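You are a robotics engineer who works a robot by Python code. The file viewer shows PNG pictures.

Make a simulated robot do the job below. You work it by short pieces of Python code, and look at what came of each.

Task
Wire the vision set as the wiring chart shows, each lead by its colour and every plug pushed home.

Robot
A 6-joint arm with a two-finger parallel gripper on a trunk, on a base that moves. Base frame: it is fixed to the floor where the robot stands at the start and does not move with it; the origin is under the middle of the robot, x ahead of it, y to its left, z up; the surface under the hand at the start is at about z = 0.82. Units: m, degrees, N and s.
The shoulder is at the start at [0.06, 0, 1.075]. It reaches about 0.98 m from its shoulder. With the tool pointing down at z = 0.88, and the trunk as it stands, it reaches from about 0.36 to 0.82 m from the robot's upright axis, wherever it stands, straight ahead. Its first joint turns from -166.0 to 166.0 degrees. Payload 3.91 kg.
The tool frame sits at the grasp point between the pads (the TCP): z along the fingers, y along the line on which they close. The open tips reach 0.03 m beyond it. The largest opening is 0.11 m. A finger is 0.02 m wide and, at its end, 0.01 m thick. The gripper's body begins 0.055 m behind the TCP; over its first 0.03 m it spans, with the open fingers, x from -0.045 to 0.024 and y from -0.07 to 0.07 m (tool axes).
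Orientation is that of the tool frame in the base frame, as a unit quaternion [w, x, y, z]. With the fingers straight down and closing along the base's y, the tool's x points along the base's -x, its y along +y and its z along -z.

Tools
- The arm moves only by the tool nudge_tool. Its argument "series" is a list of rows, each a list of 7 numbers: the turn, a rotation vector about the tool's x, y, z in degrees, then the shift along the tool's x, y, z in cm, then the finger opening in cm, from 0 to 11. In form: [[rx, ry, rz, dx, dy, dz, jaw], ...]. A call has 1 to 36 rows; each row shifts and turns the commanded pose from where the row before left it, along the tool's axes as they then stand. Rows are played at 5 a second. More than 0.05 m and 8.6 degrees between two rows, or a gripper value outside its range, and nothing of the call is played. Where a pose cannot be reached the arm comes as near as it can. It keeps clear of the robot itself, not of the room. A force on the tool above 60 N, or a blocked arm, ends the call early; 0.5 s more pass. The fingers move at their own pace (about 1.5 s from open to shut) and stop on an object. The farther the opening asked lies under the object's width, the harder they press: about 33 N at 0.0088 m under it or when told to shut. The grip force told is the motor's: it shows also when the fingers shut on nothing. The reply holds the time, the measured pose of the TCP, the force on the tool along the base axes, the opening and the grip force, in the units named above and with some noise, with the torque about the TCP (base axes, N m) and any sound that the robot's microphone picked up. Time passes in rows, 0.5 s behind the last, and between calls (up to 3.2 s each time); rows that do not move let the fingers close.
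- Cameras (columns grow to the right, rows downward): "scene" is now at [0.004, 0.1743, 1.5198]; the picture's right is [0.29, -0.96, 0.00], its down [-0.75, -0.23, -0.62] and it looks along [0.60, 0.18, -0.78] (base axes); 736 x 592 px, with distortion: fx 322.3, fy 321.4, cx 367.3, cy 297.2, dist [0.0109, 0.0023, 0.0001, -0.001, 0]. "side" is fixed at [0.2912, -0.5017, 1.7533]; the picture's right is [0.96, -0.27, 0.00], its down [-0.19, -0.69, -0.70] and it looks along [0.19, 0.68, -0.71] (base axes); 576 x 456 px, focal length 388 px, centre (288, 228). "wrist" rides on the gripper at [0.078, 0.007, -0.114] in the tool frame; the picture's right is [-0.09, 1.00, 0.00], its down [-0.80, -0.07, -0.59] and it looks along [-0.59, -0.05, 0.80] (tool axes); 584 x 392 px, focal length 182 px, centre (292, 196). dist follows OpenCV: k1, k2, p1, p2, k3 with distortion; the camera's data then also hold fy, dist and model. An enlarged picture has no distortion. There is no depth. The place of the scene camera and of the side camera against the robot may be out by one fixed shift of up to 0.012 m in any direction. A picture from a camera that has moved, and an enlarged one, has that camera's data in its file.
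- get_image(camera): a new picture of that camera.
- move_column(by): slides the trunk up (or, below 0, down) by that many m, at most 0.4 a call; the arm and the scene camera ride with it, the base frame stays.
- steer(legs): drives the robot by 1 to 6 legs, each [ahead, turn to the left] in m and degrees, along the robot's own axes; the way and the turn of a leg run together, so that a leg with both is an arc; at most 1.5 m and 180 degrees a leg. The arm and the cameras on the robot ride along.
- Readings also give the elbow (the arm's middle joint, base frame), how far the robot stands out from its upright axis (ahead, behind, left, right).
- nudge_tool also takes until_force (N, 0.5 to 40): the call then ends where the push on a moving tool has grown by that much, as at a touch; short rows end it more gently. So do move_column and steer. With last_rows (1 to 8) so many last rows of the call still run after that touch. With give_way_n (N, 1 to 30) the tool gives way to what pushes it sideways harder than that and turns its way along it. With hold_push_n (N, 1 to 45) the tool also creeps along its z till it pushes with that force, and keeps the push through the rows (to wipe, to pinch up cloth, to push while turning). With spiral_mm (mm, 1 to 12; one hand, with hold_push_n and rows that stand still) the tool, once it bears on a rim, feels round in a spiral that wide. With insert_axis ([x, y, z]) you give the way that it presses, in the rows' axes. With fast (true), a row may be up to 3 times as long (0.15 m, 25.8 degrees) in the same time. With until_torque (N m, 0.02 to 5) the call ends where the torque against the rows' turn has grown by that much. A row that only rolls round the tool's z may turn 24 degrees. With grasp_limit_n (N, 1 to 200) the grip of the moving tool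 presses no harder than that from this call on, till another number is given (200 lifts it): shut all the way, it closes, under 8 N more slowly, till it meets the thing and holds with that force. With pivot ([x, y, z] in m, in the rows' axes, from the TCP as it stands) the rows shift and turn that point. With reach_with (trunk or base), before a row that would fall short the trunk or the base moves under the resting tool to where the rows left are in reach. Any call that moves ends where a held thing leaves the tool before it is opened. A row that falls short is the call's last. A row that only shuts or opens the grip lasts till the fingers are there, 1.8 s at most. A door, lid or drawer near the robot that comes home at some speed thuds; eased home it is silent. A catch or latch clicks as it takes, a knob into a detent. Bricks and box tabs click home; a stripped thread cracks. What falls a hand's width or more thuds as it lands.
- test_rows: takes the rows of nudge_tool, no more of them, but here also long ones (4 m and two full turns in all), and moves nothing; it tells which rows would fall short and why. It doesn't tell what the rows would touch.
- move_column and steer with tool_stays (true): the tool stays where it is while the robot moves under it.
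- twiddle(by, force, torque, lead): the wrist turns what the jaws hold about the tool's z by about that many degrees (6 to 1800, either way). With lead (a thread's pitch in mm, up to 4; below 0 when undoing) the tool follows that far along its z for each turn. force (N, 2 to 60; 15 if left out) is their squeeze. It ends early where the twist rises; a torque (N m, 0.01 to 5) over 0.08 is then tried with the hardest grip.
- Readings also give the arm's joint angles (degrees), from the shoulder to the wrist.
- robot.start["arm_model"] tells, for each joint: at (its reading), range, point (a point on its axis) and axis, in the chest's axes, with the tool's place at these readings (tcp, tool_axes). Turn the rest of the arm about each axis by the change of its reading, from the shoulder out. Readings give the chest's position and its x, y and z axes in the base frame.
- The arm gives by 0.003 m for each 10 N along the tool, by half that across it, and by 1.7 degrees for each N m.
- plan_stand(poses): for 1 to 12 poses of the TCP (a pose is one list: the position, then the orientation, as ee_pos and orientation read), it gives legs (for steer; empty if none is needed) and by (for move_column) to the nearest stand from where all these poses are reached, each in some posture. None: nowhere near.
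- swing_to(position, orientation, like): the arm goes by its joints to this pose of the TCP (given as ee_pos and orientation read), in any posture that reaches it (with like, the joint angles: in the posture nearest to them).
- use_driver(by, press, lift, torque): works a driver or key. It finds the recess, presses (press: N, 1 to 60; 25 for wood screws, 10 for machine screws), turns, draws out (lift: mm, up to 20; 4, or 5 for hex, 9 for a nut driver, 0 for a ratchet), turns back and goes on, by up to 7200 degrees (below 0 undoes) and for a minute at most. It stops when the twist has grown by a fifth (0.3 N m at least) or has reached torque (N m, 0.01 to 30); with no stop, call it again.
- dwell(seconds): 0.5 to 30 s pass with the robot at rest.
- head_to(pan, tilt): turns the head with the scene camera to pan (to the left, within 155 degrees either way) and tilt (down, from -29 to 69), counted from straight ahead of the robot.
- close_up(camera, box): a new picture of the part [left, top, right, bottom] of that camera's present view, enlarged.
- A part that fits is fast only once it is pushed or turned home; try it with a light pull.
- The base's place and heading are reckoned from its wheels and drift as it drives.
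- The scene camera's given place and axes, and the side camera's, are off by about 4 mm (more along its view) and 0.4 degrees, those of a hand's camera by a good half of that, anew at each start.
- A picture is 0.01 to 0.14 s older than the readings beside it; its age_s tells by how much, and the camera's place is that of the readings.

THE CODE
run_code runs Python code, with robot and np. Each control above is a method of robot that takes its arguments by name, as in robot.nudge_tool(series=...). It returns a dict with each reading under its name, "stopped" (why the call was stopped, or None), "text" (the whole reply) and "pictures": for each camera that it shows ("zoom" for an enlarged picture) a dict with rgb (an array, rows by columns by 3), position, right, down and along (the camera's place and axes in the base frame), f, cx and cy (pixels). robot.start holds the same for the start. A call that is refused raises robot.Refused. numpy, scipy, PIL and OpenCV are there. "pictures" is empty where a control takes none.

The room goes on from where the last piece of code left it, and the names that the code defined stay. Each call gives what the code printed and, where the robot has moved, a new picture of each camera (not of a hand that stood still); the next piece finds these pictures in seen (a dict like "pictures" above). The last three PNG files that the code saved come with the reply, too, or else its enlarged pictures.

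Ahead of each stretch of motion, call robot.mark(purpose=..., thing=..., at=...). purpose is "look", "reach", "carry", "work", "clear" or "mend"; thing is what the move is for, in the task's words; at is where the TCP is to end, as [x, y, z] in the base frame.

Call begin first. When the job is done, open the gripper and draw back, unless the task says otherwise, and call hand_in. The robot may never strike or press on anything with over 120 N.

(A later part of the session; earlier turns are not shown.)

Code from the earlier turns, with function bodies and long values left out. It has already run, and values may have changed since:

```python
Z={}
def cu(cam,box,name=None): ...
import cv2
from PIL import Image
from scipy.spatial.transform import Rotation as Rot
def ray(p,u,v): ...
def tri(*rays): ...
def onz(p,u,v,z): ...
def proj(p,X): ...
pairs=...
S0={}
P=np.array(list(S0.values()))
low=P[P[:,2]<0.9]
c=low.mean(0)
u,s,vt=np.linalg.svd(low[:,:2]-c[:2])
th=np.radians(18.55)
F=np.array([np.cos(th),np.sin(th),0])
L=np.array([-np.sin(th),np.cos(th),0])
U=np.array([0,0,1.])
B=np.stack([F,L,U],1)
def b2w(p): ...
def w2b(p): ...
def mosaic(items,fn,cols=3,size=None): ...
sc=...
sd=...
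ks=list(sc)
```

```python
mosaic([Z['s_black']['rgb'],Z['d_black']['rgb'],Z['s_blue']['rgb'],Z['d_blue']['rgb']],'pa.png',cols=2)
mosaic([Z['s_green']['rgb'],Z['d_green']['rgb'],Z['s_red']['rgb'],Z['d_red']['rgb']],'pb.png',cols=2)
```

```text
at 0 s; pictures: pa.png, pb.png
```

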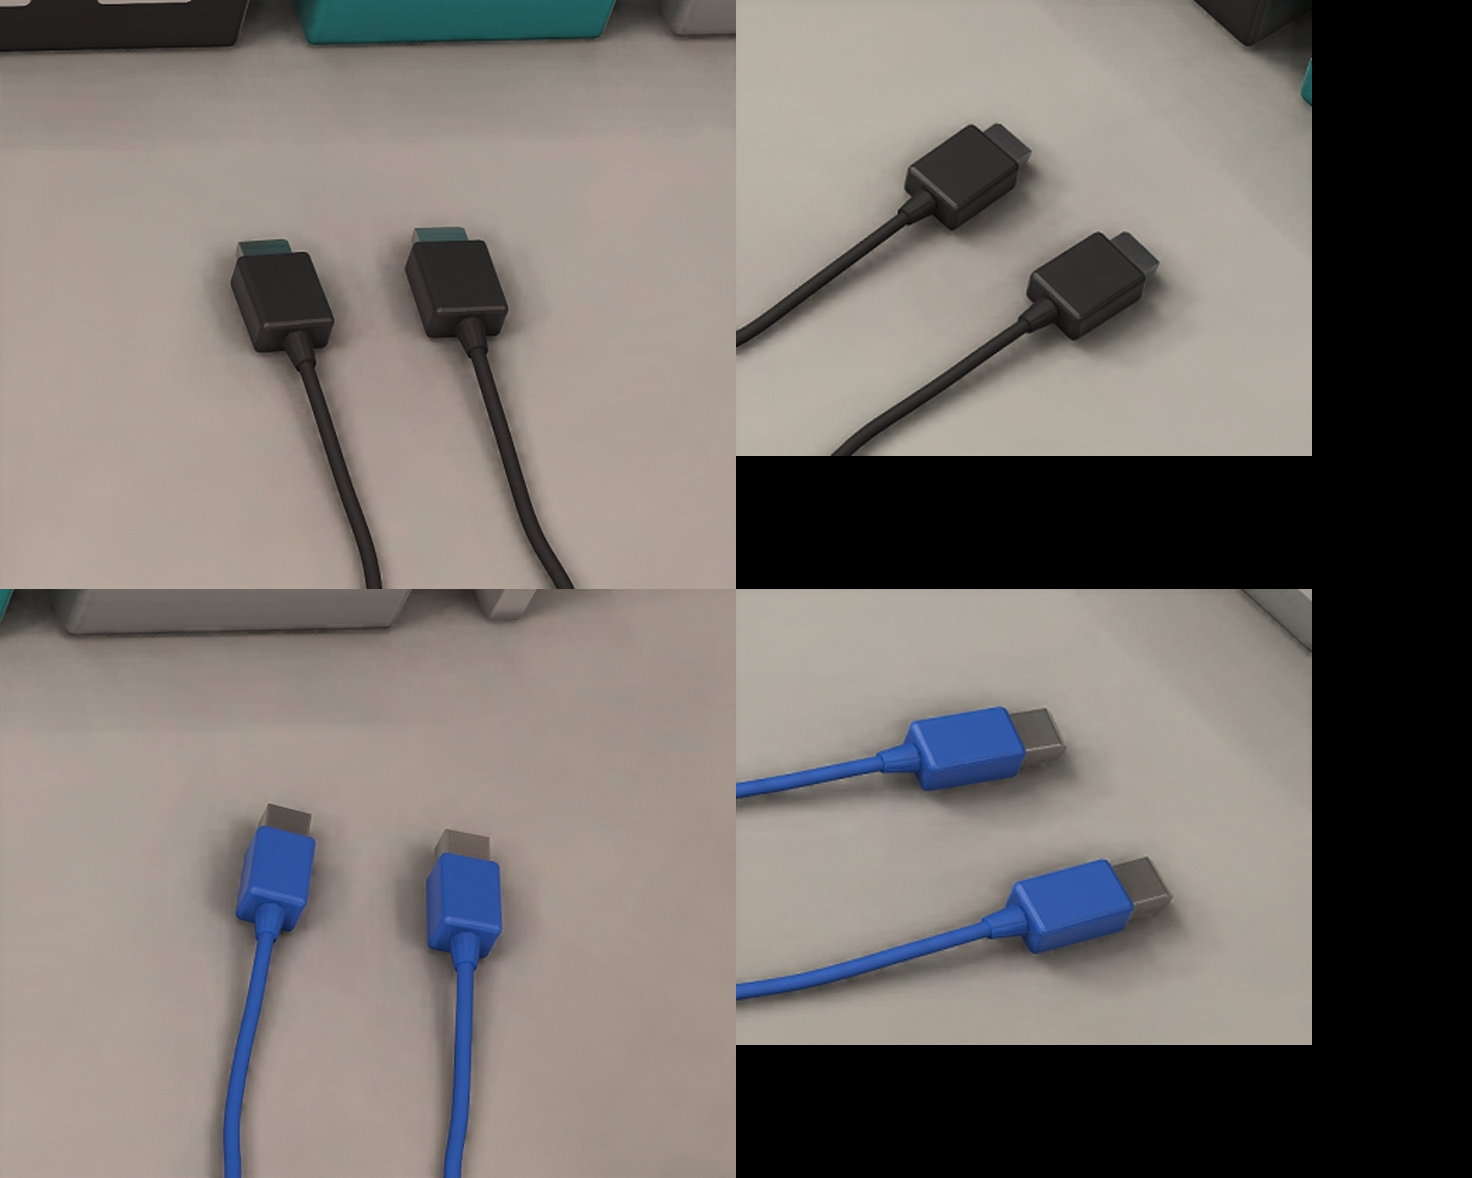

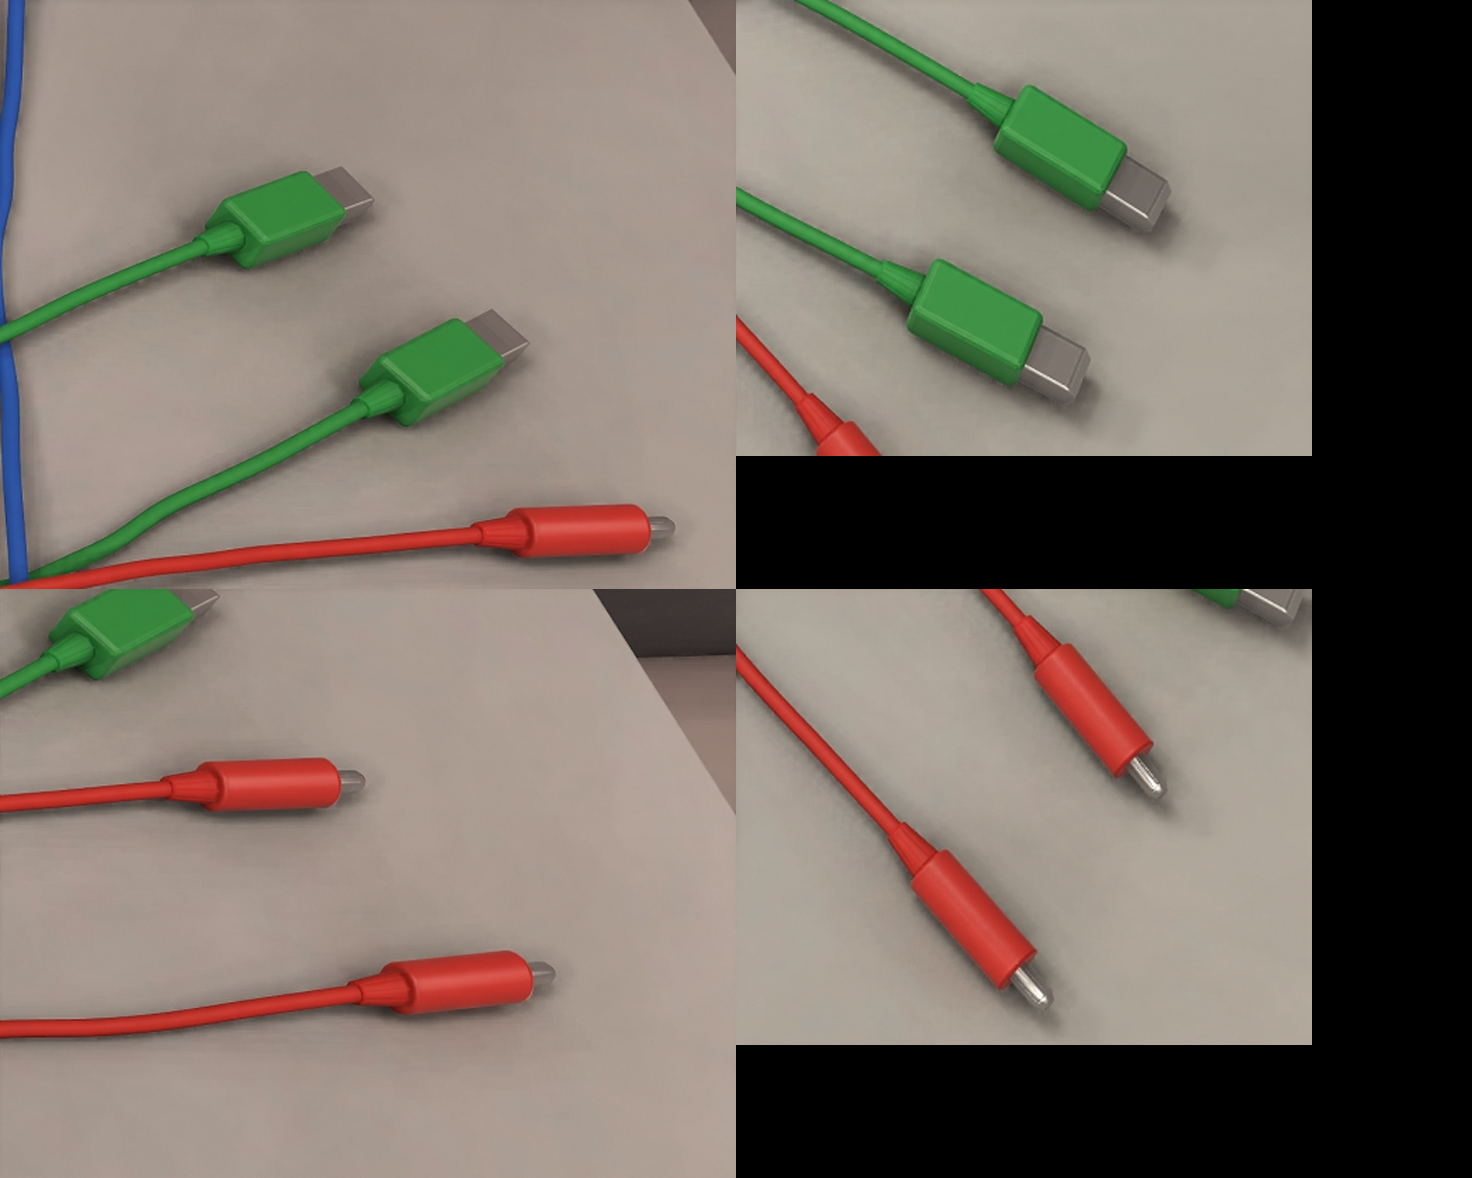

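```python
pp={'purpleA':((335,208),(343,151),(233,343),(215,171)),'purpleB':((507,256),(366,233),(411,396),(235,254)),
'yellowA':((200,342),(210,190),(341,128),(350,165)),'yellowB':((410,408),(219,279),(548,189),(363,254)),
'orangeA':((524,260),(348,286),(369,130),(385,174)),'orangeB':((369,433),(200,277),(211,296),(238,170)),
'whiteA':((311,202),(341,167),(492,241),(378,257)),'whiteB':((236,347),(204,197),(422,390),(238,289)),
'brownA':((255,220),(314,140),(456,177),(416,217)),'brownB':((304,414),(192,228),(512,368),(293,310)),
'pinkA':((256,262),(256,155),(327,383),(185,238)),'pinkB':((418,206),(393,218),(488,326),(316,306)),
'blackA':((263,243),(279,138),(306,366),(167,217)),'blackB':((439,230),(408,247),(478,354),(287,324)),
'blueA':((290,222),(322,145),(267,348),(143,174)),'blueB':((467,248),(427,293),(465,378),(249,338)),
'greenA':((358,187),(426,204),(200,245),(236,92)),'greenB':((511,330),(346,374),(360,407),(149,270)),
'redA':((365,193),(428,207),(165,200),(287,33)),'redB':((555,385),(314,418),(352,404),(161,239))}
PL0={}
for k,(a,b,c,d) in pp.items():
    col=k[:-1]
    T,e1=tri(ray(Z['s_'+col],*a),ray(Z['d_'+col],*b));Bt,e2=tri(ray(Z['s_'+col],*c),ray(Z['d_'+col],*d))
    T=w2b(T);Bt=w2b(Bt);PL0[k]=(T,Bt)
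    print(k,T,Bt,'len %.4f'%np.linalg.norm(T-Bt),'hd %.1f'%np.degrees(np.arctan2(*(T-Bt)[[1,0]])),np.round([e1[0],e2[0]],4))
def topdown(cam,frange,lrange,res=0.0008,z=0.824,tile=(122,98),base=None,fn=None):
    base=base or robot.get_image(camera=cam)['pictures'][cam]
    fs=np.arange(frange[1],frange[0],-res);ls=np.arange(lrange[1],lrange[0],-res)
    G=np.stack(list(np.meshgrid(fs,ls,indexing='ij'))+[np.full((len(fs),len(ls)),z)],-1)@B.T
    def pj(p):
        d=G-p['position'];zz=d@p['along'];return p['cx']+p['f']*(d@p['right'])/zz,p['cy']+p['f']*(d@p['down'])/zz
    u,v=pj(base);H,W=base['rgb'].shape[:2]
    out=cv2.remap(base['rgb'],u.astype('f4'),v.astype('f4'),cv2.INTER_LINEAR)
    u0,u1,v0,v1=max(0,u.min()),min(W,u.max()),max(0,v.min()),min(H,v.max())
    for x in np.arange(u0,u1,tile[0]-6):
        for y in np.arange(v0,v1,tile[1]-6):
            x=min(x,W-tile[0]);y=min(y,H-tile[1])
            if not ((u>x)&(u<x+tile[0])&(v>y)&(v<y+tile[1])).any(): continue
            p=cu(cam,[int(x),int(y),int(x)+tile[0],int(y)+tile[1]]);uu,vv=pj(p);h,w=p['rgb'].shape[:2]
            m=(uu>1)&(uu<w-2)&(vv>1)&(vv<h-2)
            out[m]=cv2.remap(cv2.GaussianBlur(p['rgb'],(0,0),0.5),uu.astype('f4'),vv.astype('f4'),cv2.INTER_LINEAR)[m]
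    out=np.ascontiguousarray(out)
    for f_ in np.arange(np.ceil(frange[0]*10)/10,frange[1],0.1):
        y=int((frange[1]-f_)/res);cv2.line(out,(0,y),(14,y),(0,0,0),1);cv2.putText(out,'%.1f'%f_,(16,y+4),0,0.45,(0,0,0),1)
    for l_ in np.arange(np.ceil(lrange[0]*10)/10,lrange[1],0.1):
        x=int((lrange[1]-l_)/res);cv2.line(out,(x,out.shape[0]-14),(x,out.shape[0]),(0,0,0),1);cv2.putText(out,'%.1f'%l_,(x-14,out.shape[0]-18),0,0.45,(0,0,0),1)
    if fn: Image.fromarray(out).save(fn)
    return out
td=topdown('scene',(0.30,0.86),(-0.50,0.68),res=0.0007,fn='td.png')
```

```text
purpleA [0.7081 0.5393 0.8302] [0.6582 0.5542 0.8319] len 0.0521 hd -16.7 [0.0017 0.0017]
purpleB [0.688  0.4878 0.8309] [0.6379 0.5025 0.8326] len 0.0522 hd -16.4 [0.0016 0.0019]
yellowA [0.3514 0.5659 0.8328] [0.3999 0.5516 0.8318] len 0.0505 hd 163.5 [0.0013 0.0013]
yellowB [0.3356 0.5175 0.8331] [0.3839 0.5022 0.8323] len 0.0507 hd 162.4 [0.0013 0.0013]
orangeA [0.389  0.2695 0.832 ] [0.4208 0.3061 0.8344] len 0.0485 hd -131.0 [0.0015 0.0019]
orangeB [0.3505 0.2996 0.8325] [0.3818 0.3365 0.8335] len 0.0484 hd -130.3 [0.0016 0.0013]
whiteA [0.6692 0.3544 0.8313] [0.653  0.3043 0.8324] len 0.0528 hd 72.1 [0.002  0.0021]
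whiteB [0.6191 0.3683 0.8314] [0.6031 0.3184 0.8319] len 0.0524 hd 72.2 [0.0018 0.002 ]
brownA [0.4552 0.186  0.8335] [0.4651 0.1391 0.8344] len 0.0479 hd 101.9 [0.0011 0.0015]
brownB [0.4055 0.1752 0.8336] [0.4153 0.1284 0.834 ] len 0.0478 hd 101.8 [0.001  0.0012]
pinkA [0.6772 0.0645 0.8335] [0.6365 0.0493 0.8318] len 0.0436 hd 20.5 [0.0011 0.0022]
pinkB [0.6962 0.018  0.8342] [0.6538 0.0039 0.8323] len 0.0447 hd 18.5 [0.0012 0.0016]
blackA [ 0.7194 -0.1159  0.833 ] [ 0.6729 -0.1186  0.8322] len 0.0466 hd 3.3 [0.0014 0.001 ]
blackB [ 0.7233 -0.1669  0.8328] [ 0.6761 -0.1668  0.8321] len 0.0473 hd -0.1 [0.0015 0.0011]
blueA [ 0.7248 -0.2982  0.8332] [ 0.678  -0.2771  0.8323] len 0.0513 hd -24.3 [0.0005 0.0007]
blueB [ 0.7138 -0.3451  0.8329] [ 0.6654 -0.3277  0.8323] len 0.0514 hd -19.8 [0.0009 0.0008]
greenA [ 0.5794 -0.3852  0.8338] [ 0.562  -0.3377  0.8332] len 0.0506 hd -69.8 [0.0009 0.0003]
greenB [ 0.5331 -0.4042  0.8343] [ 0.5128 -0.3588  0.8319] len 0.0497 hd -65.9 [0.0008 0.0006]
redA [ 0.4754 -0.4191  0.8324] [ 0.4756 -0.3712  0.8316] len 0.0479 hd -90.2 [0.0005 0.0006]
redB [ 0.423  -0.438   0.8327] [ 0.4201 -0.39    0.8318] len 0.0480 hd -86.6 [0.0004 0.0005]
at 0 s; pictures: td.png
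```

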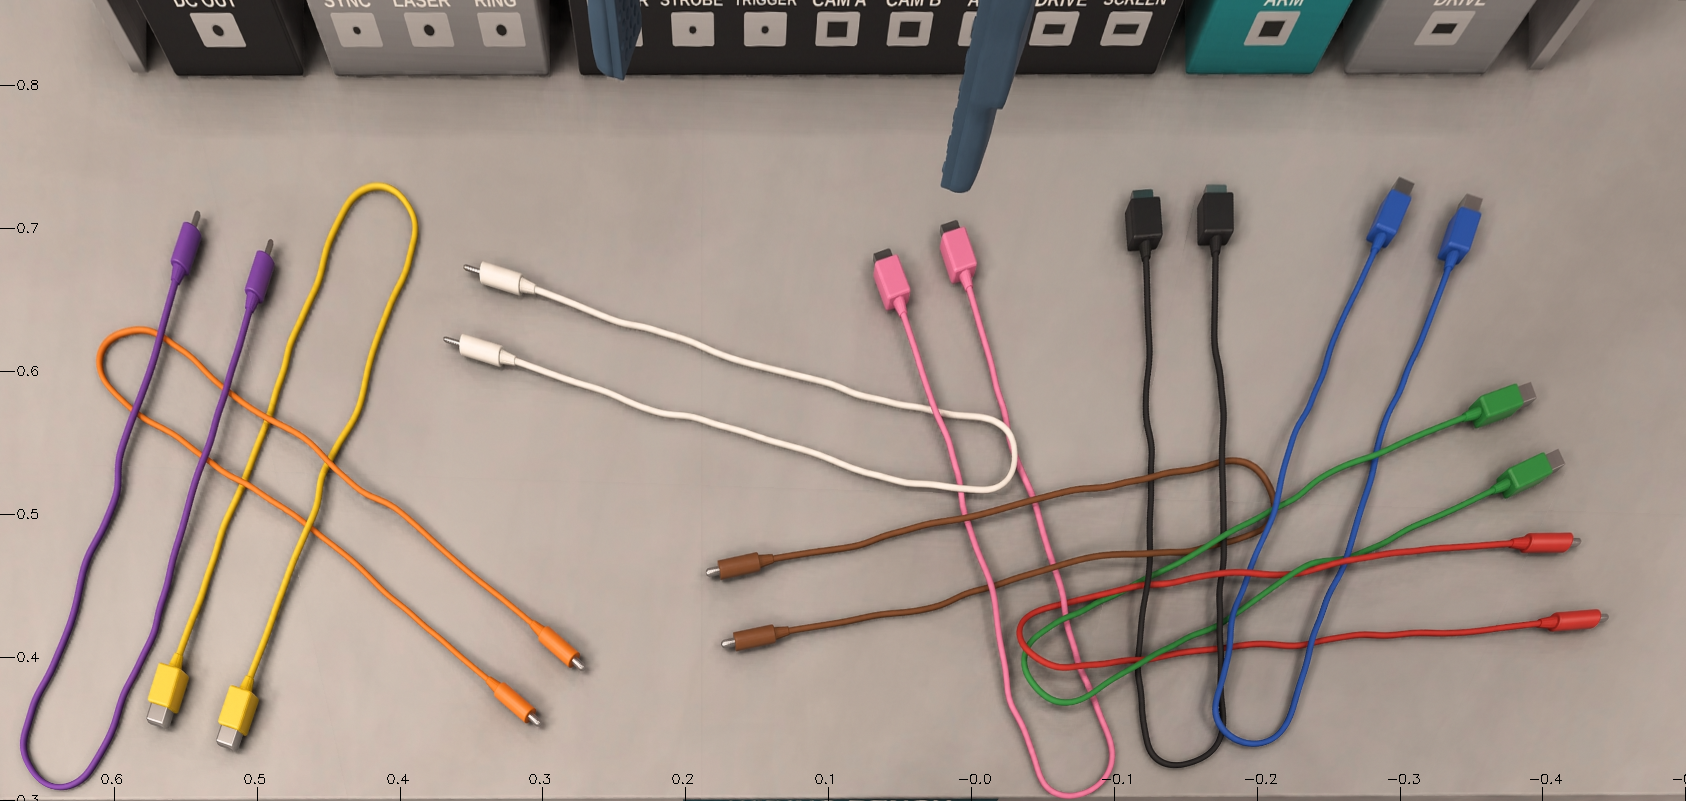

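```python
a=cu('scene',[435,305,545,393]);b=cu('scene',[185,285,275,357])
c=cu('side',[245,290,345,370]);d=cu('side',[170,50,290,200])
mosaic([a['rgb'],b['rgb'],c['rgb'],d['rgb']],'a.png',cols=2)
e=cu('side',[0,240,270,456]);f=cu('wrist',[150,130,430,260])
mosaic([e['rgb'],f['rgb']],'b.png',cols=2)
```

```text
at 0 s; pictures: a.png, b.png
```

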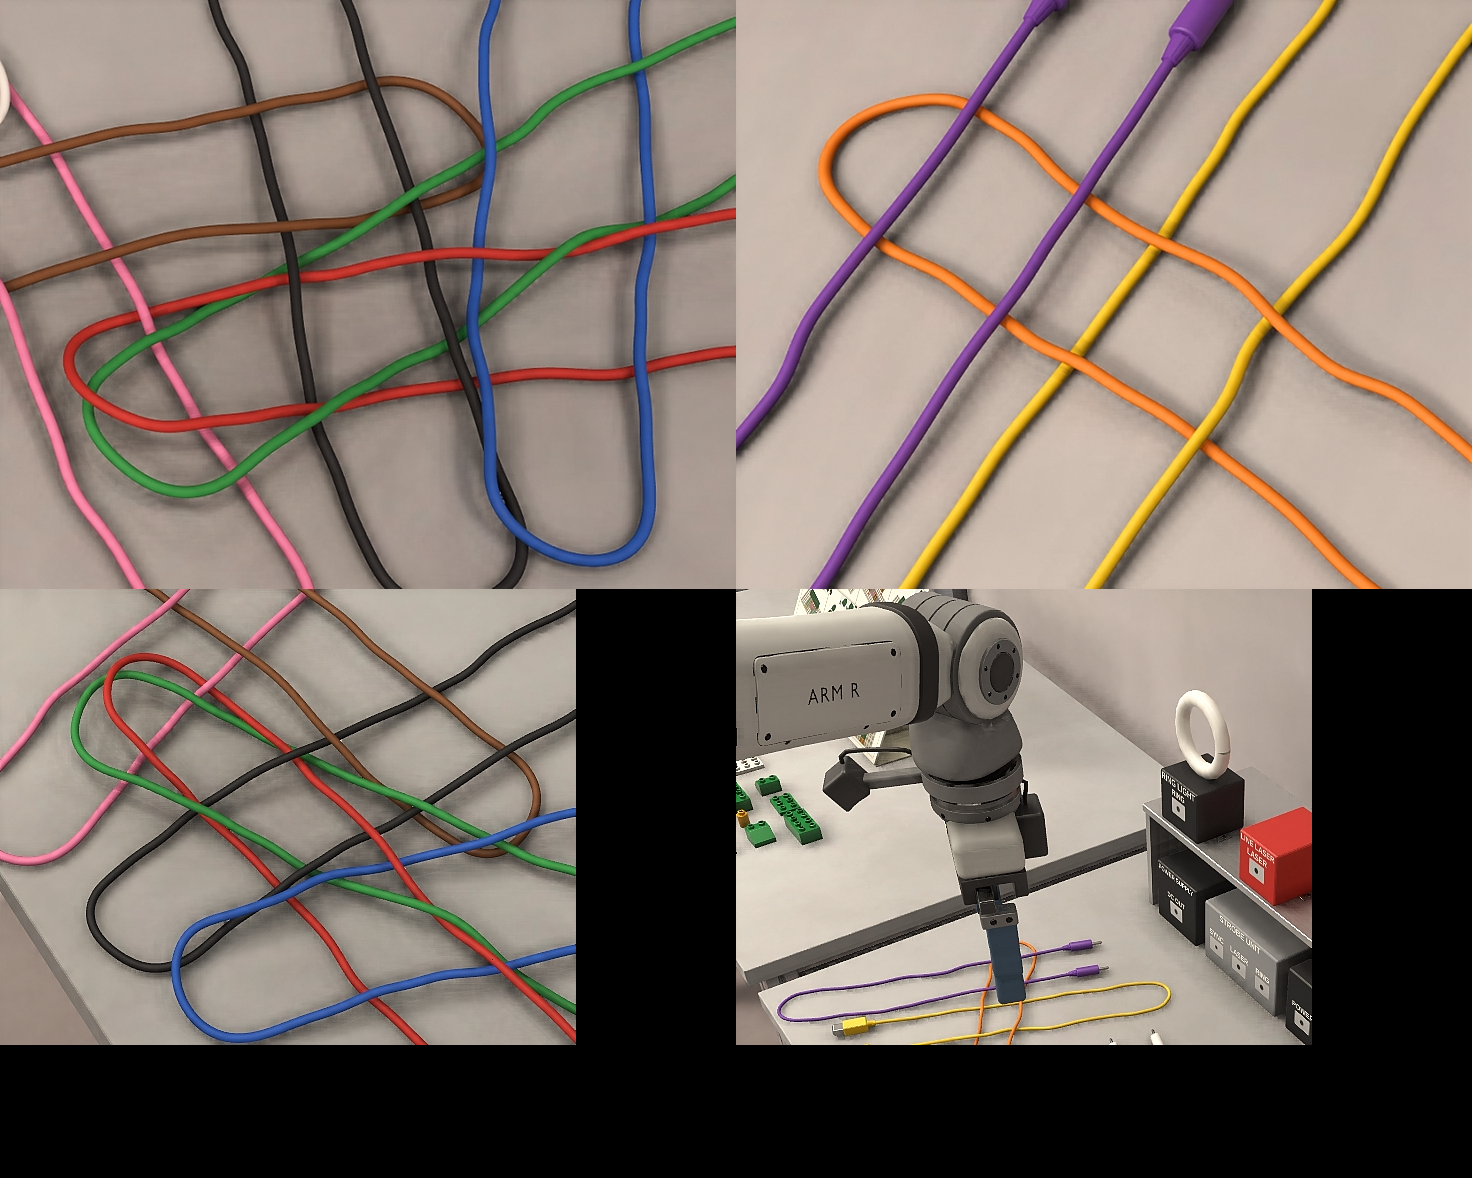

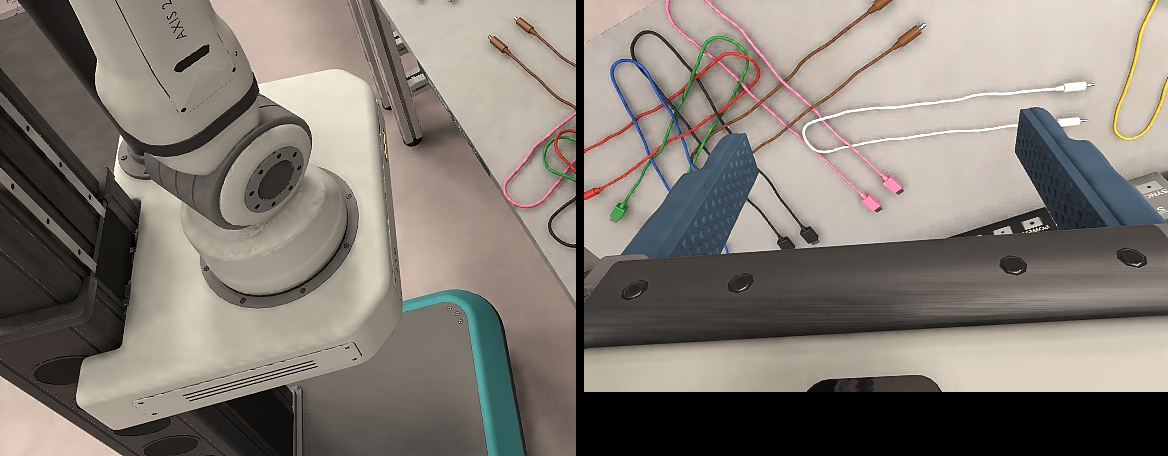

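```python
sp=robot.start['pictures']
print('chest corner',tri(ray(sp['scene'],378,443),ray(sp['side'],166,273)))
for uv in [(188,380),(178,400),(40,440),(37,410)]: print(uv,onz(sp['side'],*uv,0.895))
print('edge',[w2b(onz(sp['scene'],*uv,0.826)) for uv in [(111,420),(670,401)]])
print('shelf',w2b(tri(ray(Z['sL'],28,293),ray(Z['dL'],101,96))[0]),w2b(tri(ray(Z['sR'],709,257),ray(Z['dR'],470,327))[0]))
def Rtool(hd,phi):
    """hd: heading of plug axis in bench frame (deg); phi: lean from vertical"""
    h=np.radians(hd);p=np.radians(phi);a=F*np.cos(h)+L*np.sin(h)
    z=a*np.sin(p)-U*np.cos(p);x=-a*np.cos(p)-U*np.sin(p);y=np.cross(z,x)
    return np.stack([x,y,z],1)
def quat(R):
    q=Rot.from_matrix(R).as_quat();return [float(q[3]),float(q[0]),float(q[1]),float(q[2])]
def q2R(q): return Rot.from_quat([q[1],q[2],q[3],q[0]]).as_matrix()
def pose(tipb,hd,phi):
    R=Rtool(hd,phi);return b2w(tipb)-0.03*R[:,2],R
ps=[]
for t,hd in [((0.82,0.53,0.85),0),((0.82,0.53,1.0),0),((0.82,-0.33,0.85),0),((0.82,-0.32,1.0),0),((0.69,0.545,0.826),-16),((0.37,0.56,0.826),163),((0.42,-0.42,0.826),-87),((0.41,0.15,0.826),102),((0.37,0.32,0.826),-130)]:
    p,R=pose(t,hd,30);ps.append([float(x) for x in p]+quat(R))
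r=robot.plan_stand(poses=ps);print(r['text'])
```

```text
chest corner (array([0.1502, 0.1989, 0.9365]), [np.float64(0.0014867381662256032), np.float64(0.0014867381662254991)])
(188, 380) [ 0.173  -0.0883  0.895 ]
(178, 400) [ 0.1481 -0.1269  0.895 ]
(40, 440) [-0.1263 -0.1329  0.895 ]
(37, 410) [-0.1421 -0.0682  0.895 ]
edge [array([0.3007, 0.6926, 0.826 ]), array([ 0.3037, -0.5021,  0.826 ])]
shelf [0.8068 0.5865 0.9755] [ 0.8084 -0.3983  0.975 ]
legs: None
by: None
at 0 s; pictures: scene, wrist, side
```

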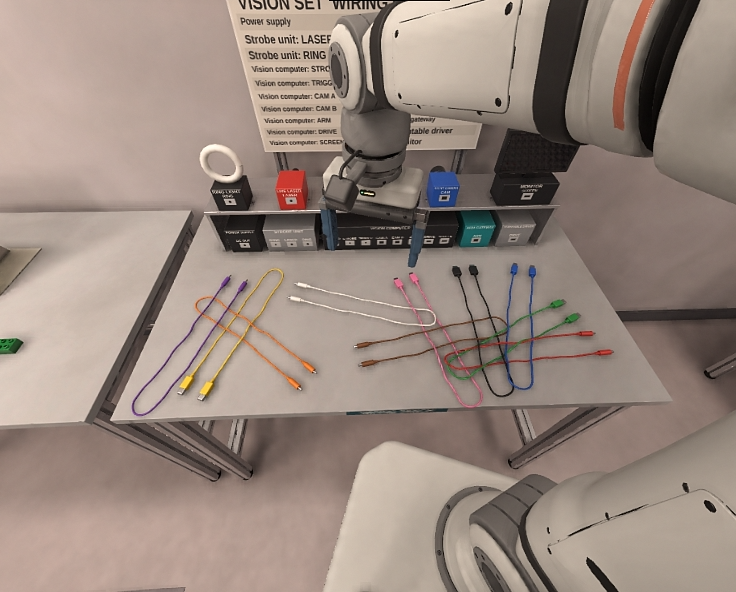

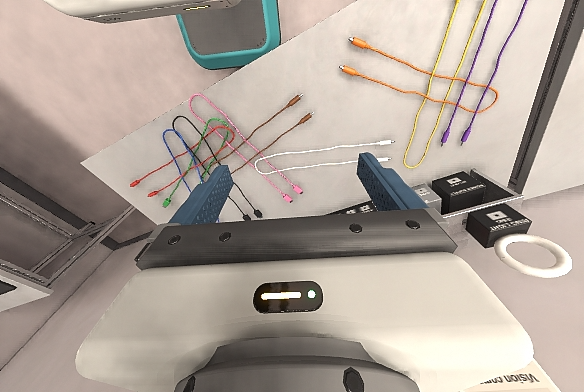

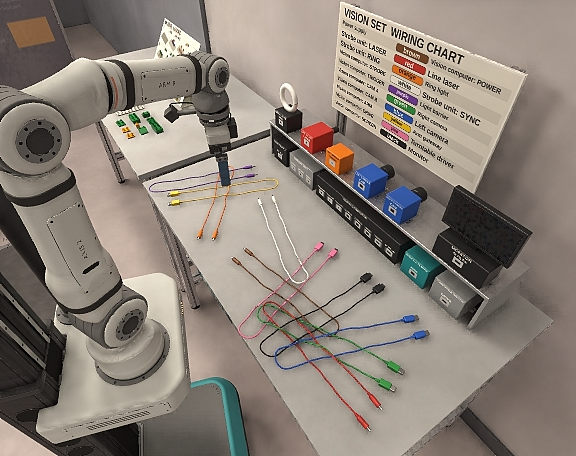

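```python
from scipy.optimize import least_squares
am=robot.start['arm_model'];AT=np.array(am['at']);AP=np.array(am['point']);AX=np.array(am['axis']);RG=np.array(am['range'])
JJ=[0,1,3,4,5,6]
def fk(q):
    R=np.eye(3);t=np.zeros(3)
    for i in JJ:
        Ri=Rot.from_rotvec(AX[i]/np.linalg.norm(AX[i])*np.radians(q[i]-AT[i])).as_matrix()
        t=t+R@(AP[i]-Ri@AP[i]);R=R@Ri
    return R@np.array(am['tcp'])+t,R@np.array(am['tool_axes']).T
CH=[np.array([0,0,1.0758]),np.eye(3)]
def ik(p,R,q0,ch=None):
    ch=ch or CH
    pc=ch[1].T@(p-ch[0]);Rc=ch[1].T@R
    def res(x):
        q=np.zeros(7);q[JJ]=x;a,b=fk(q)
        return np.r_[(a-pc)*1000,Rot.from_matrix(b.T@Rc).as_rotvec()*300]
    x0=np.clip(np.array(q0,float)[JJ],RG[JJ,0]+.1,RG[JJ,1]-.1)
    s=least_squares(res,x0,bounds=(RG[JJ,0],RG[JJ,1]));q=np.zeros(7);q[JJ]=s.x
    return q,np.linalg.norm(s.fun)
tests=[((0.795,0.513,0.85),0),((0.795,0.507,1.0),0),((0.795,-0.31,0.85),0),((0.795,-0.295,1.0),0),((0.68,0.547,0.826),-16),((0.37,0.56,0.826),163),((0.42,-0.42,0.826),-87),((0.41,0.15,0.826),102),((0.37,0.32,0.826),-130),((0.6,0.1,0.826),0),((0.5,0.1,0.826),0)]
for t,hd in tests:
    p,R=pose(t,hd,30);r=robot.plan_stand(poses=[[float(x) for x in p]+quat(R)]);print(t,hd,r['legs'],r['by'])
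for st in [(0,0,-18.55),(0.05,0.09,0),(0.08,0.09,0)]:
    ch=[b2w([st[0],st[1],1.0758]),Rot.from_euler('z',18.55+st[2],degrees=True).as_matrix()];print(st)
    for t,hd in tests:
        p,R=pose(t,hd,30);az=np.degrees(np.arctan2(t[1]-st[1],t[0]-st[0]))
        q,e=ik(p,R,[-(az-st[2]),30,0,70,0,60,az-hd],ch);print('  ',t,hd,np.round(q),round(e,1))
```

```text
(0.795, 0.513, 0.85) 0 [[0.0, 71.6], [0.2372, 0.0], [0.0, -71.6]] 0.1
(0.795, 0.507, 1.0) 0 [[0.0, 45.0], [0.2121, 0.0], [0.0, -45.0]] 0.1
(0.795, -0.31, 0.85) 0 [[0.0, -45.0], [0.1061, 0.0], [0.0, 45.0]] 0.0
(0.795, -0.295, 1.0) 0 [[0.0, -45.0], [0.1061, 0.0], [0.0, 45.0]] 0.0
(0.68, 0.547, 0.826) -16 [[0.0, 45.0], [0.2121, 0.0], [0.0, -45.0]] 0.1
(0.37, 0.56, 0.826) 163 [[0.0, -90.0], [-0.075, 0.0], [0.0, 90.0]] 0.0
(0.42, -0.42, 0.826) -87 [] 0.0
(0.41, 0.15, 0.826) 102 [] 0.0
(0.37, 0.32, 0.826) -130 [[0.0, -45.0], [-0.1061, 0.0], [0.0, 45.0]] 0.0
(0.6, 0.1, 0.826) 0 [] 0.0
(0.5, 0.1, 0.826) 0 [] 0.0
(0, 0, -18.55)
   (0.795, 0.513, 0.85) 0 [-59.  87.   0.  11. -22.  57.  48.] 37.6
   (0.795, 0.507, 1.0) 0 [-59.  76.   0.  11. -20.  66.  43.] 41.7
   (0.795, -0.31, 0.85) 0 [  7.  60.   0.  66.  26.  28. -46.] 0.0
   (0.795, -0.295, 1.0) 0 [  5.  48.   0.  65.  18.  41. -35.] 0.0
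   (0.68, 0.547, 0.826) -16 [-68.  88.   0.  11. -29.  69.  73.] 11.8
   (0.37, 0.56, 0.826) 163 [ -71.   63.    0.   64.   30.   68. -126.] 0.0
   (0.42, -0.42, 0.826) -87 [ 20.  40.   0. 119. -88.  22. 133.] 0.0
   (0.41, 0.15, 0.826) 102 [ -27.   35.    0.  132.   65.   33. -156.] 0.0
   (0.37, 0.32, 0.826) -130 [-65.  50.   0.  94.   1.  66. 172.] 27.7
   (0.6, 0.1, 0.826) 0 [-34.  39.   0. 121.  41. -12. -27.] 0.0
   (0.5, 0.1, 0.826) 0 [-39.  33.   0. 138.  28. -22.  -8.] 0.0
(0.05, 0.09, 0)
   (0.795, 0.513, 0.85) 0 [-37.  64.   0.  59. -30.  37.  58.] 0.0
   (0.795, 0.507, 1.0) 0 [-36.  53.   0.  56. -23.  49.  48.] 0.0
   (0.795, -0.31, 0.85) 0 [ 35.  61.   0.  64.  31.  34. -58.] 0.0
   (0.795, -0.295, 1.0) 0 [ 34.  49.   0.  63.  23.  45. -47.] 0.0
   (0.68, 0.547, 0.826) -16 [-47.  60.   0.  71. -41.  42.  93.] 0.0
   (0.37, 0.56, 0.826) 163 [ -49.   49.    0.   95.   35.   54. -139.] 0.0
   (0.42, -0.42, 0.826) -87 [ 52.  43.   0. 111. -87.  17. 118.] 0.0
   (0.41, 0.15, 0.826) 102 [  10.   33.    0.  141.   58.   33. -168.] 0.0
   (0.37, 0.32, 0.826) -130 [-42.  40.   0. 117.  -2.  52. 172.] 18.0
   (0.6, 0.1, 0.826) 0 [ -2.  35.   0. 133.   3. -18.  -1.] 0.0
   (0.5, 0.1, 0.826) 0 [ -2.  31.   0. 147.   2. -27.  -0.] 14.1
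(0.08, 0.09, 0)
   (0.795, 0.513, 0.85) 0 [-38.  60.   0.  67. -34.  34.  64.] 0.0
   (0.795, 0.507, 1.0) 0 [-38.  49.   0.  64. -25.  46.  52.] 0.0
   (0.795, -0.31, 0.85) 0 [ 37.  58.   0.  71.  35.  31. -64.] 0.0
   (0.795, -0.295, 1.0) 0 [ 36.  45.   0.  70.  26.  42. -51.] 0.0
   (0.68, 0.547, 0.826) -16 [-49.  57.   0.  77. -44.  41.  97.] 0.0
   (0.37, 0.56, 0.826) 163 [ -52.   47.    0.   99.   37.   51. -139.] 0.0
   (0.42, -0.42, 0.826) -87 [ 55.  41.   0. 114. -97.  15. 125.] 0.0
   (0.41, 0.15, 0.826) 102 [  10.   31.    0.  145.   61.   32. -172.] 4.0
   (0.37, 0.32, 0.826) -130 [-44.  39.   0. 121.   0.  50. 172.] 22.5
   (0.6, 0.1, 0.826) 0 [ -2.  33.   0. 138.   2. -22.  -1.] 0.0
   (0.5, 0.1, 0.826) 0 [ -2.  31.   0. 147.   3. -24.  -1.] 40.0
at 0 s; pictures: scene, wrist, side
```

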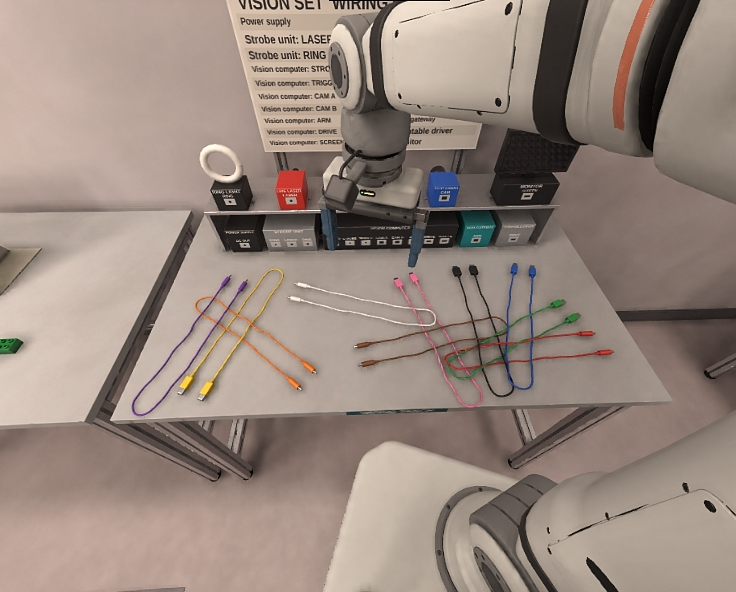

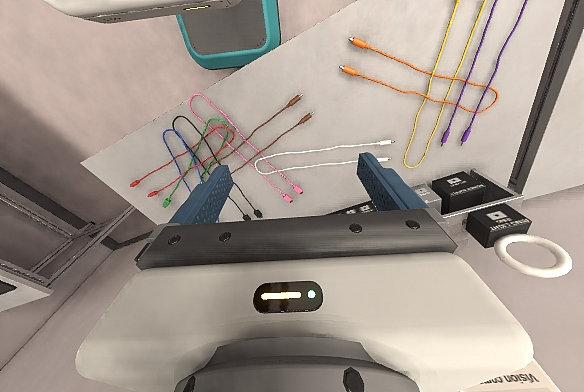

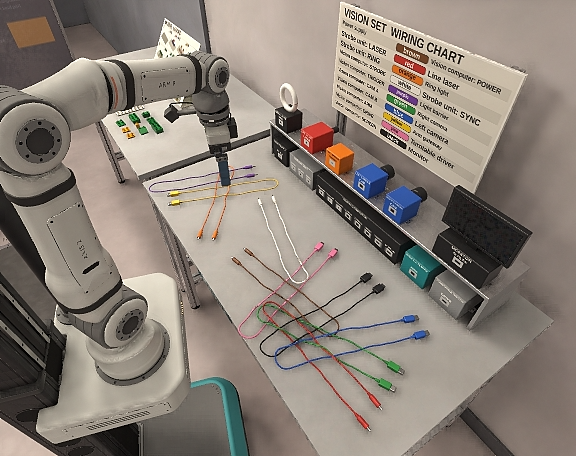

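```python
a=cu('scene',[0,420,260,592]);b=cu('side',[0,0,200,300])
mosaic([a['rgb'],b['rgb']],'a.png',cols=2)
tests=[((0.795,0.513,0.85),0),((0.795,0.507,1.0),0),((0.795,-0.31,0.85),0),((0.795,-0.295,1.0),0),((0.795,0.1,0.85),0),((0.68,0.547,0.826),-16),((0.37,0.56,0.826),163),((0.42,-0.42,0.826),-87),((0.41,0.15,0.826),102),((0.37,0.32,0.826),-130),((0.68,0.1,0.826),0),((0.6,0.1,0.826),0),((0.5,0.1,0.826),0)]
for st in [(0.04,0.09,-0.12),(0.04,0.09,-0.18)]:
    ch=[b2w([st[0],st[1],1.0758+st[2]]),Rot.from_euler('z',18.55,degrees=True).as_matrix()];print(st)
    for t,hd in tests:
        p,R=pose(t,hd,30);az=np.degrees(np.arctan2(t[1]-st[1],t[0]-st[0]))
        q,e=ik(p,R,[-(az),30,0,70,0,60,az-hd],ch);print('  ',t,hd,np.round(q),round(e,1))
def rowsto(p0,R0,p1,R1,jaw):
    return [float(x) for x in np.r_[Rot.from_matrix(R0.T@R1).as_rotvec(degrees=True),R0.T@(p1-p0)*100,jaw]]
p0=np.array(robot.start['ee_pos']);R0=q2R(robot.start['orientation'])
for t in [(0.795,-0.31,0.85),(0.795,0.3,0.85),(0.795,0.38,0.85)]:
    print(robot.test_rows(series=[rowsto(p0,R0,*pose(t,0,30),3)])['text'])
```

```text
(0.04, 0.09, -0.12)
   (0.795, 0.513, 0.85) 0 [-36.  57.   0.  53. -24.  48.  49.] 0.0
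   (0.795, 0.507, 1.0) 0 [-36.  53.   0.  37. -19.  66.  40.] 0.0
   (0.795, -0.31, 0.85) 0 [ 35.  54.   0.  58.  24.  45. -48.] 0.0
   (0.795, -0.295, 1.0) 0 [ 34.  48.   0.  47.  18.  61. -39.] 0.0
   (0.795, 0.1, 0.85) 0 [-1. 36.  0. 93. -1. 21.  2.] 0.0
   (0.68, 0.547, 0.826) -16 [-46.  51.   0.  68. -35.  51.  82.] 0.0
   (0.37, 0.56, 0.826) 163 [ -49.   38.    0.   93.   30.   65. -131.] 0.0
   (0.42, -0.42, 0.826) -87 [ 51.  30.   0. 109. -48.  23.  78.] 0.0
   (0.41, 0.15, 0.826) 102 [   9.   13.    0.  138.   39.   48. -143.] 0.0
   (0.37, 0.32, 0.826) -130 [-42.  26.   0. 115.  -3.  68. 172.] 13.1
   (0.68, 0.1, 0.826) 0 [ -1.  26.   0. 117.  -5.   8.   6.] 0.0
   (0.6, 0.1, 0.826) 0 [ -2.  18.   0. 131. -28.   2.  29.] 0.0
   (0.5, 0.1, 0.826) 0 [ -2.   8.   0. 147.  13.  -5. -11.] 0.4
(0.04, 0.09, -0.18)
   (0.795, 0.513, 0.85) 0 [-36.  54.   0.  49. -21.  54.  45.] 0.0
   (0.795, 0.507, 1.0) 0 [-36.  61.   0.  11. -17.  83.  34.] 1.8
   (0.795, -0.31, 0.85) 0 [ 35.  51.   0.  54.  21.  51. -45.] 0.0
   (0.795, -0.295, 1.0) 0 [ 34.  50.   0.  34.  17.  72. -36.] 0.0
   (0.795, 0.1, 0.85) 0 [-1. 32.  0. 90. -1. 28.  2.] 0.0
   (0.68, 0.547, 0.826) -16 [-46.  48.   0.  65. -32.  57.  78.] 0.0
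   (0.37, 0.56, 0.826) 163 [ -49.   34.    0.   91.   29.   71. -127.] 0.0
   (0.42, -0.42, 0.826) -87 [ 51.  24.   0. 107. -37.  29.  65.] 0.0
   (0.41, 0.15, 0.826) 102 [   9.    5.    0.  135.   34.   56. -135.] 0.0
   (0.37, 0.32, 0.826) -130 [-42.  21.   0. 113.  -3.  76. 172.] 11.1
   (0.68, 0.1, 0.826) 0 [ -1.  20.   0. 114.  -2.  16.   3.] 0.0
   (0.6, 0.1, 0.826) 0 [ -2.  10.   0. 128.  -4.  11.   5.] 0.0
   (0.5, 0.1, 0.826) 0 [ -2.  -2.   0. 144.  -7.   8.   9.] 0.0
every row is in reach
every row is in reach
every row is in reach
at 0 s; pictures: scene, wrist, side, a.png
```

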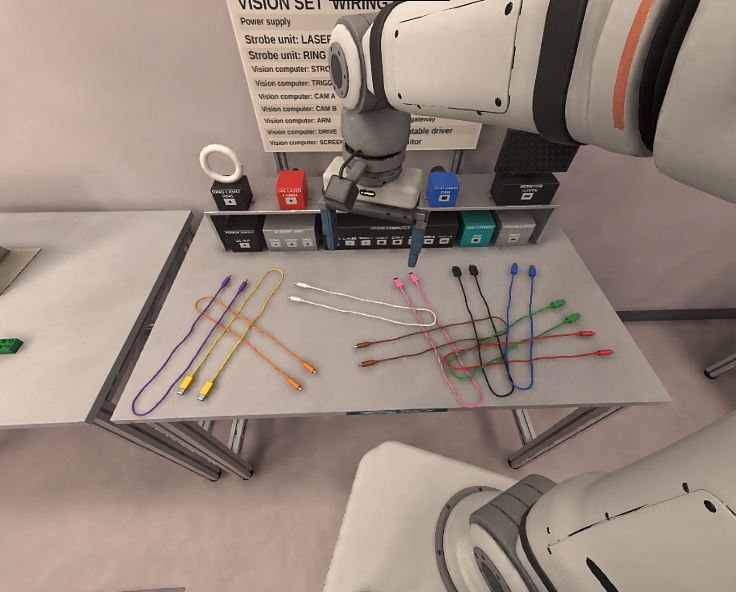

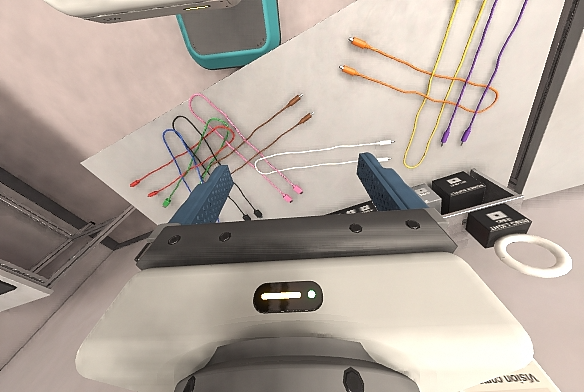

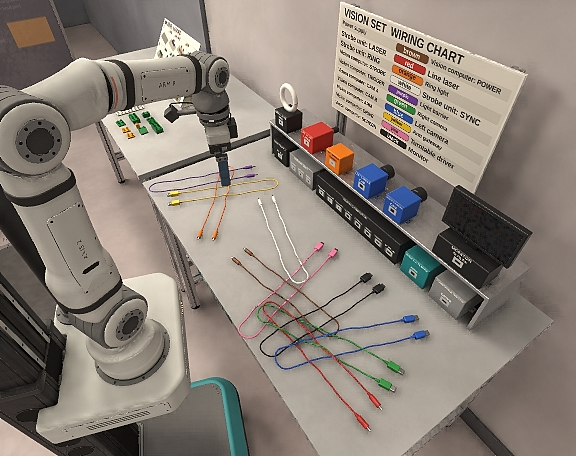

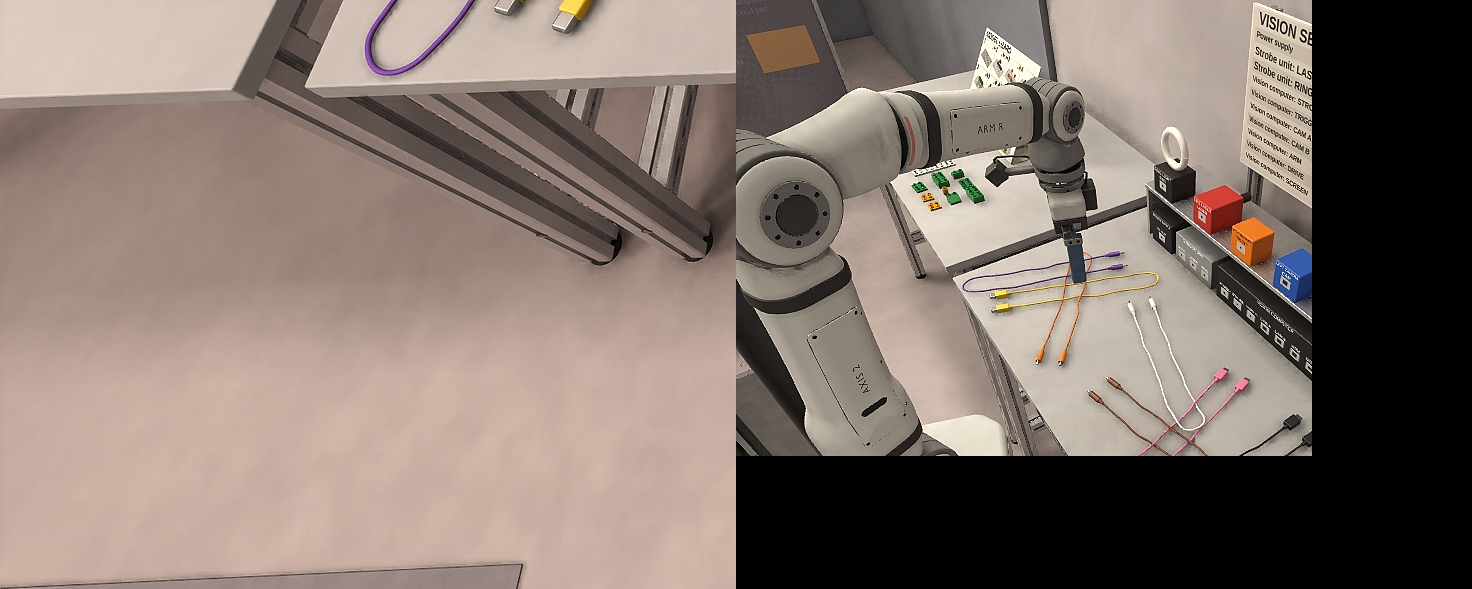

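```python
Z['fs']=cu('scene',[385,200,445,275]);Z['fd']=cu('side',[195,140,255,190]);Z['w0']=cu('wrist',[190,130,410,240])
robot.mark(purpose='look',thing='floor left of the robot',at=[0.339,0.265,1.207])
r=robot.head_to(pan=100,tilt=60);print(r['text'])
```

```text
time_s: 2.0
ee_pos: [0.339, 0.2649, 1.2067]
orientation: [-0.001, 0.0, 1.0, 0.0]
wrist_force: [-0.1, 0.6, 0.3]
ft_torque: [0.01, 0.01, 0.04]
opening: 0.1099
gripper_force: 0.0
joint angles: [-43.6, -2.9, 0.0, 108.6, 0.0, 74.3, 43.6]
elbow: [0.0751, 0.0118, 1.4741]
trunk travel left (down, up): [-0.5, 0.11]
robot x, y, heading: [0.0008, -0.0012, 0.1]
stands out: [0.393, 0.26, 0.335, 0.263]
chest position: [0.0008, -0.0001, 1.0758]
chest axes: [[1.0, -0.0001, 0.0], [0.0001, 1.0, 0.0], [0.0, 0.0, 1.0]]
head pan, tilt: [100.0, 59.9]
at 2 s; pictures: scene, wrist, side, 074_zoom.png, 075_zoom.png, 076_zoom.png
```

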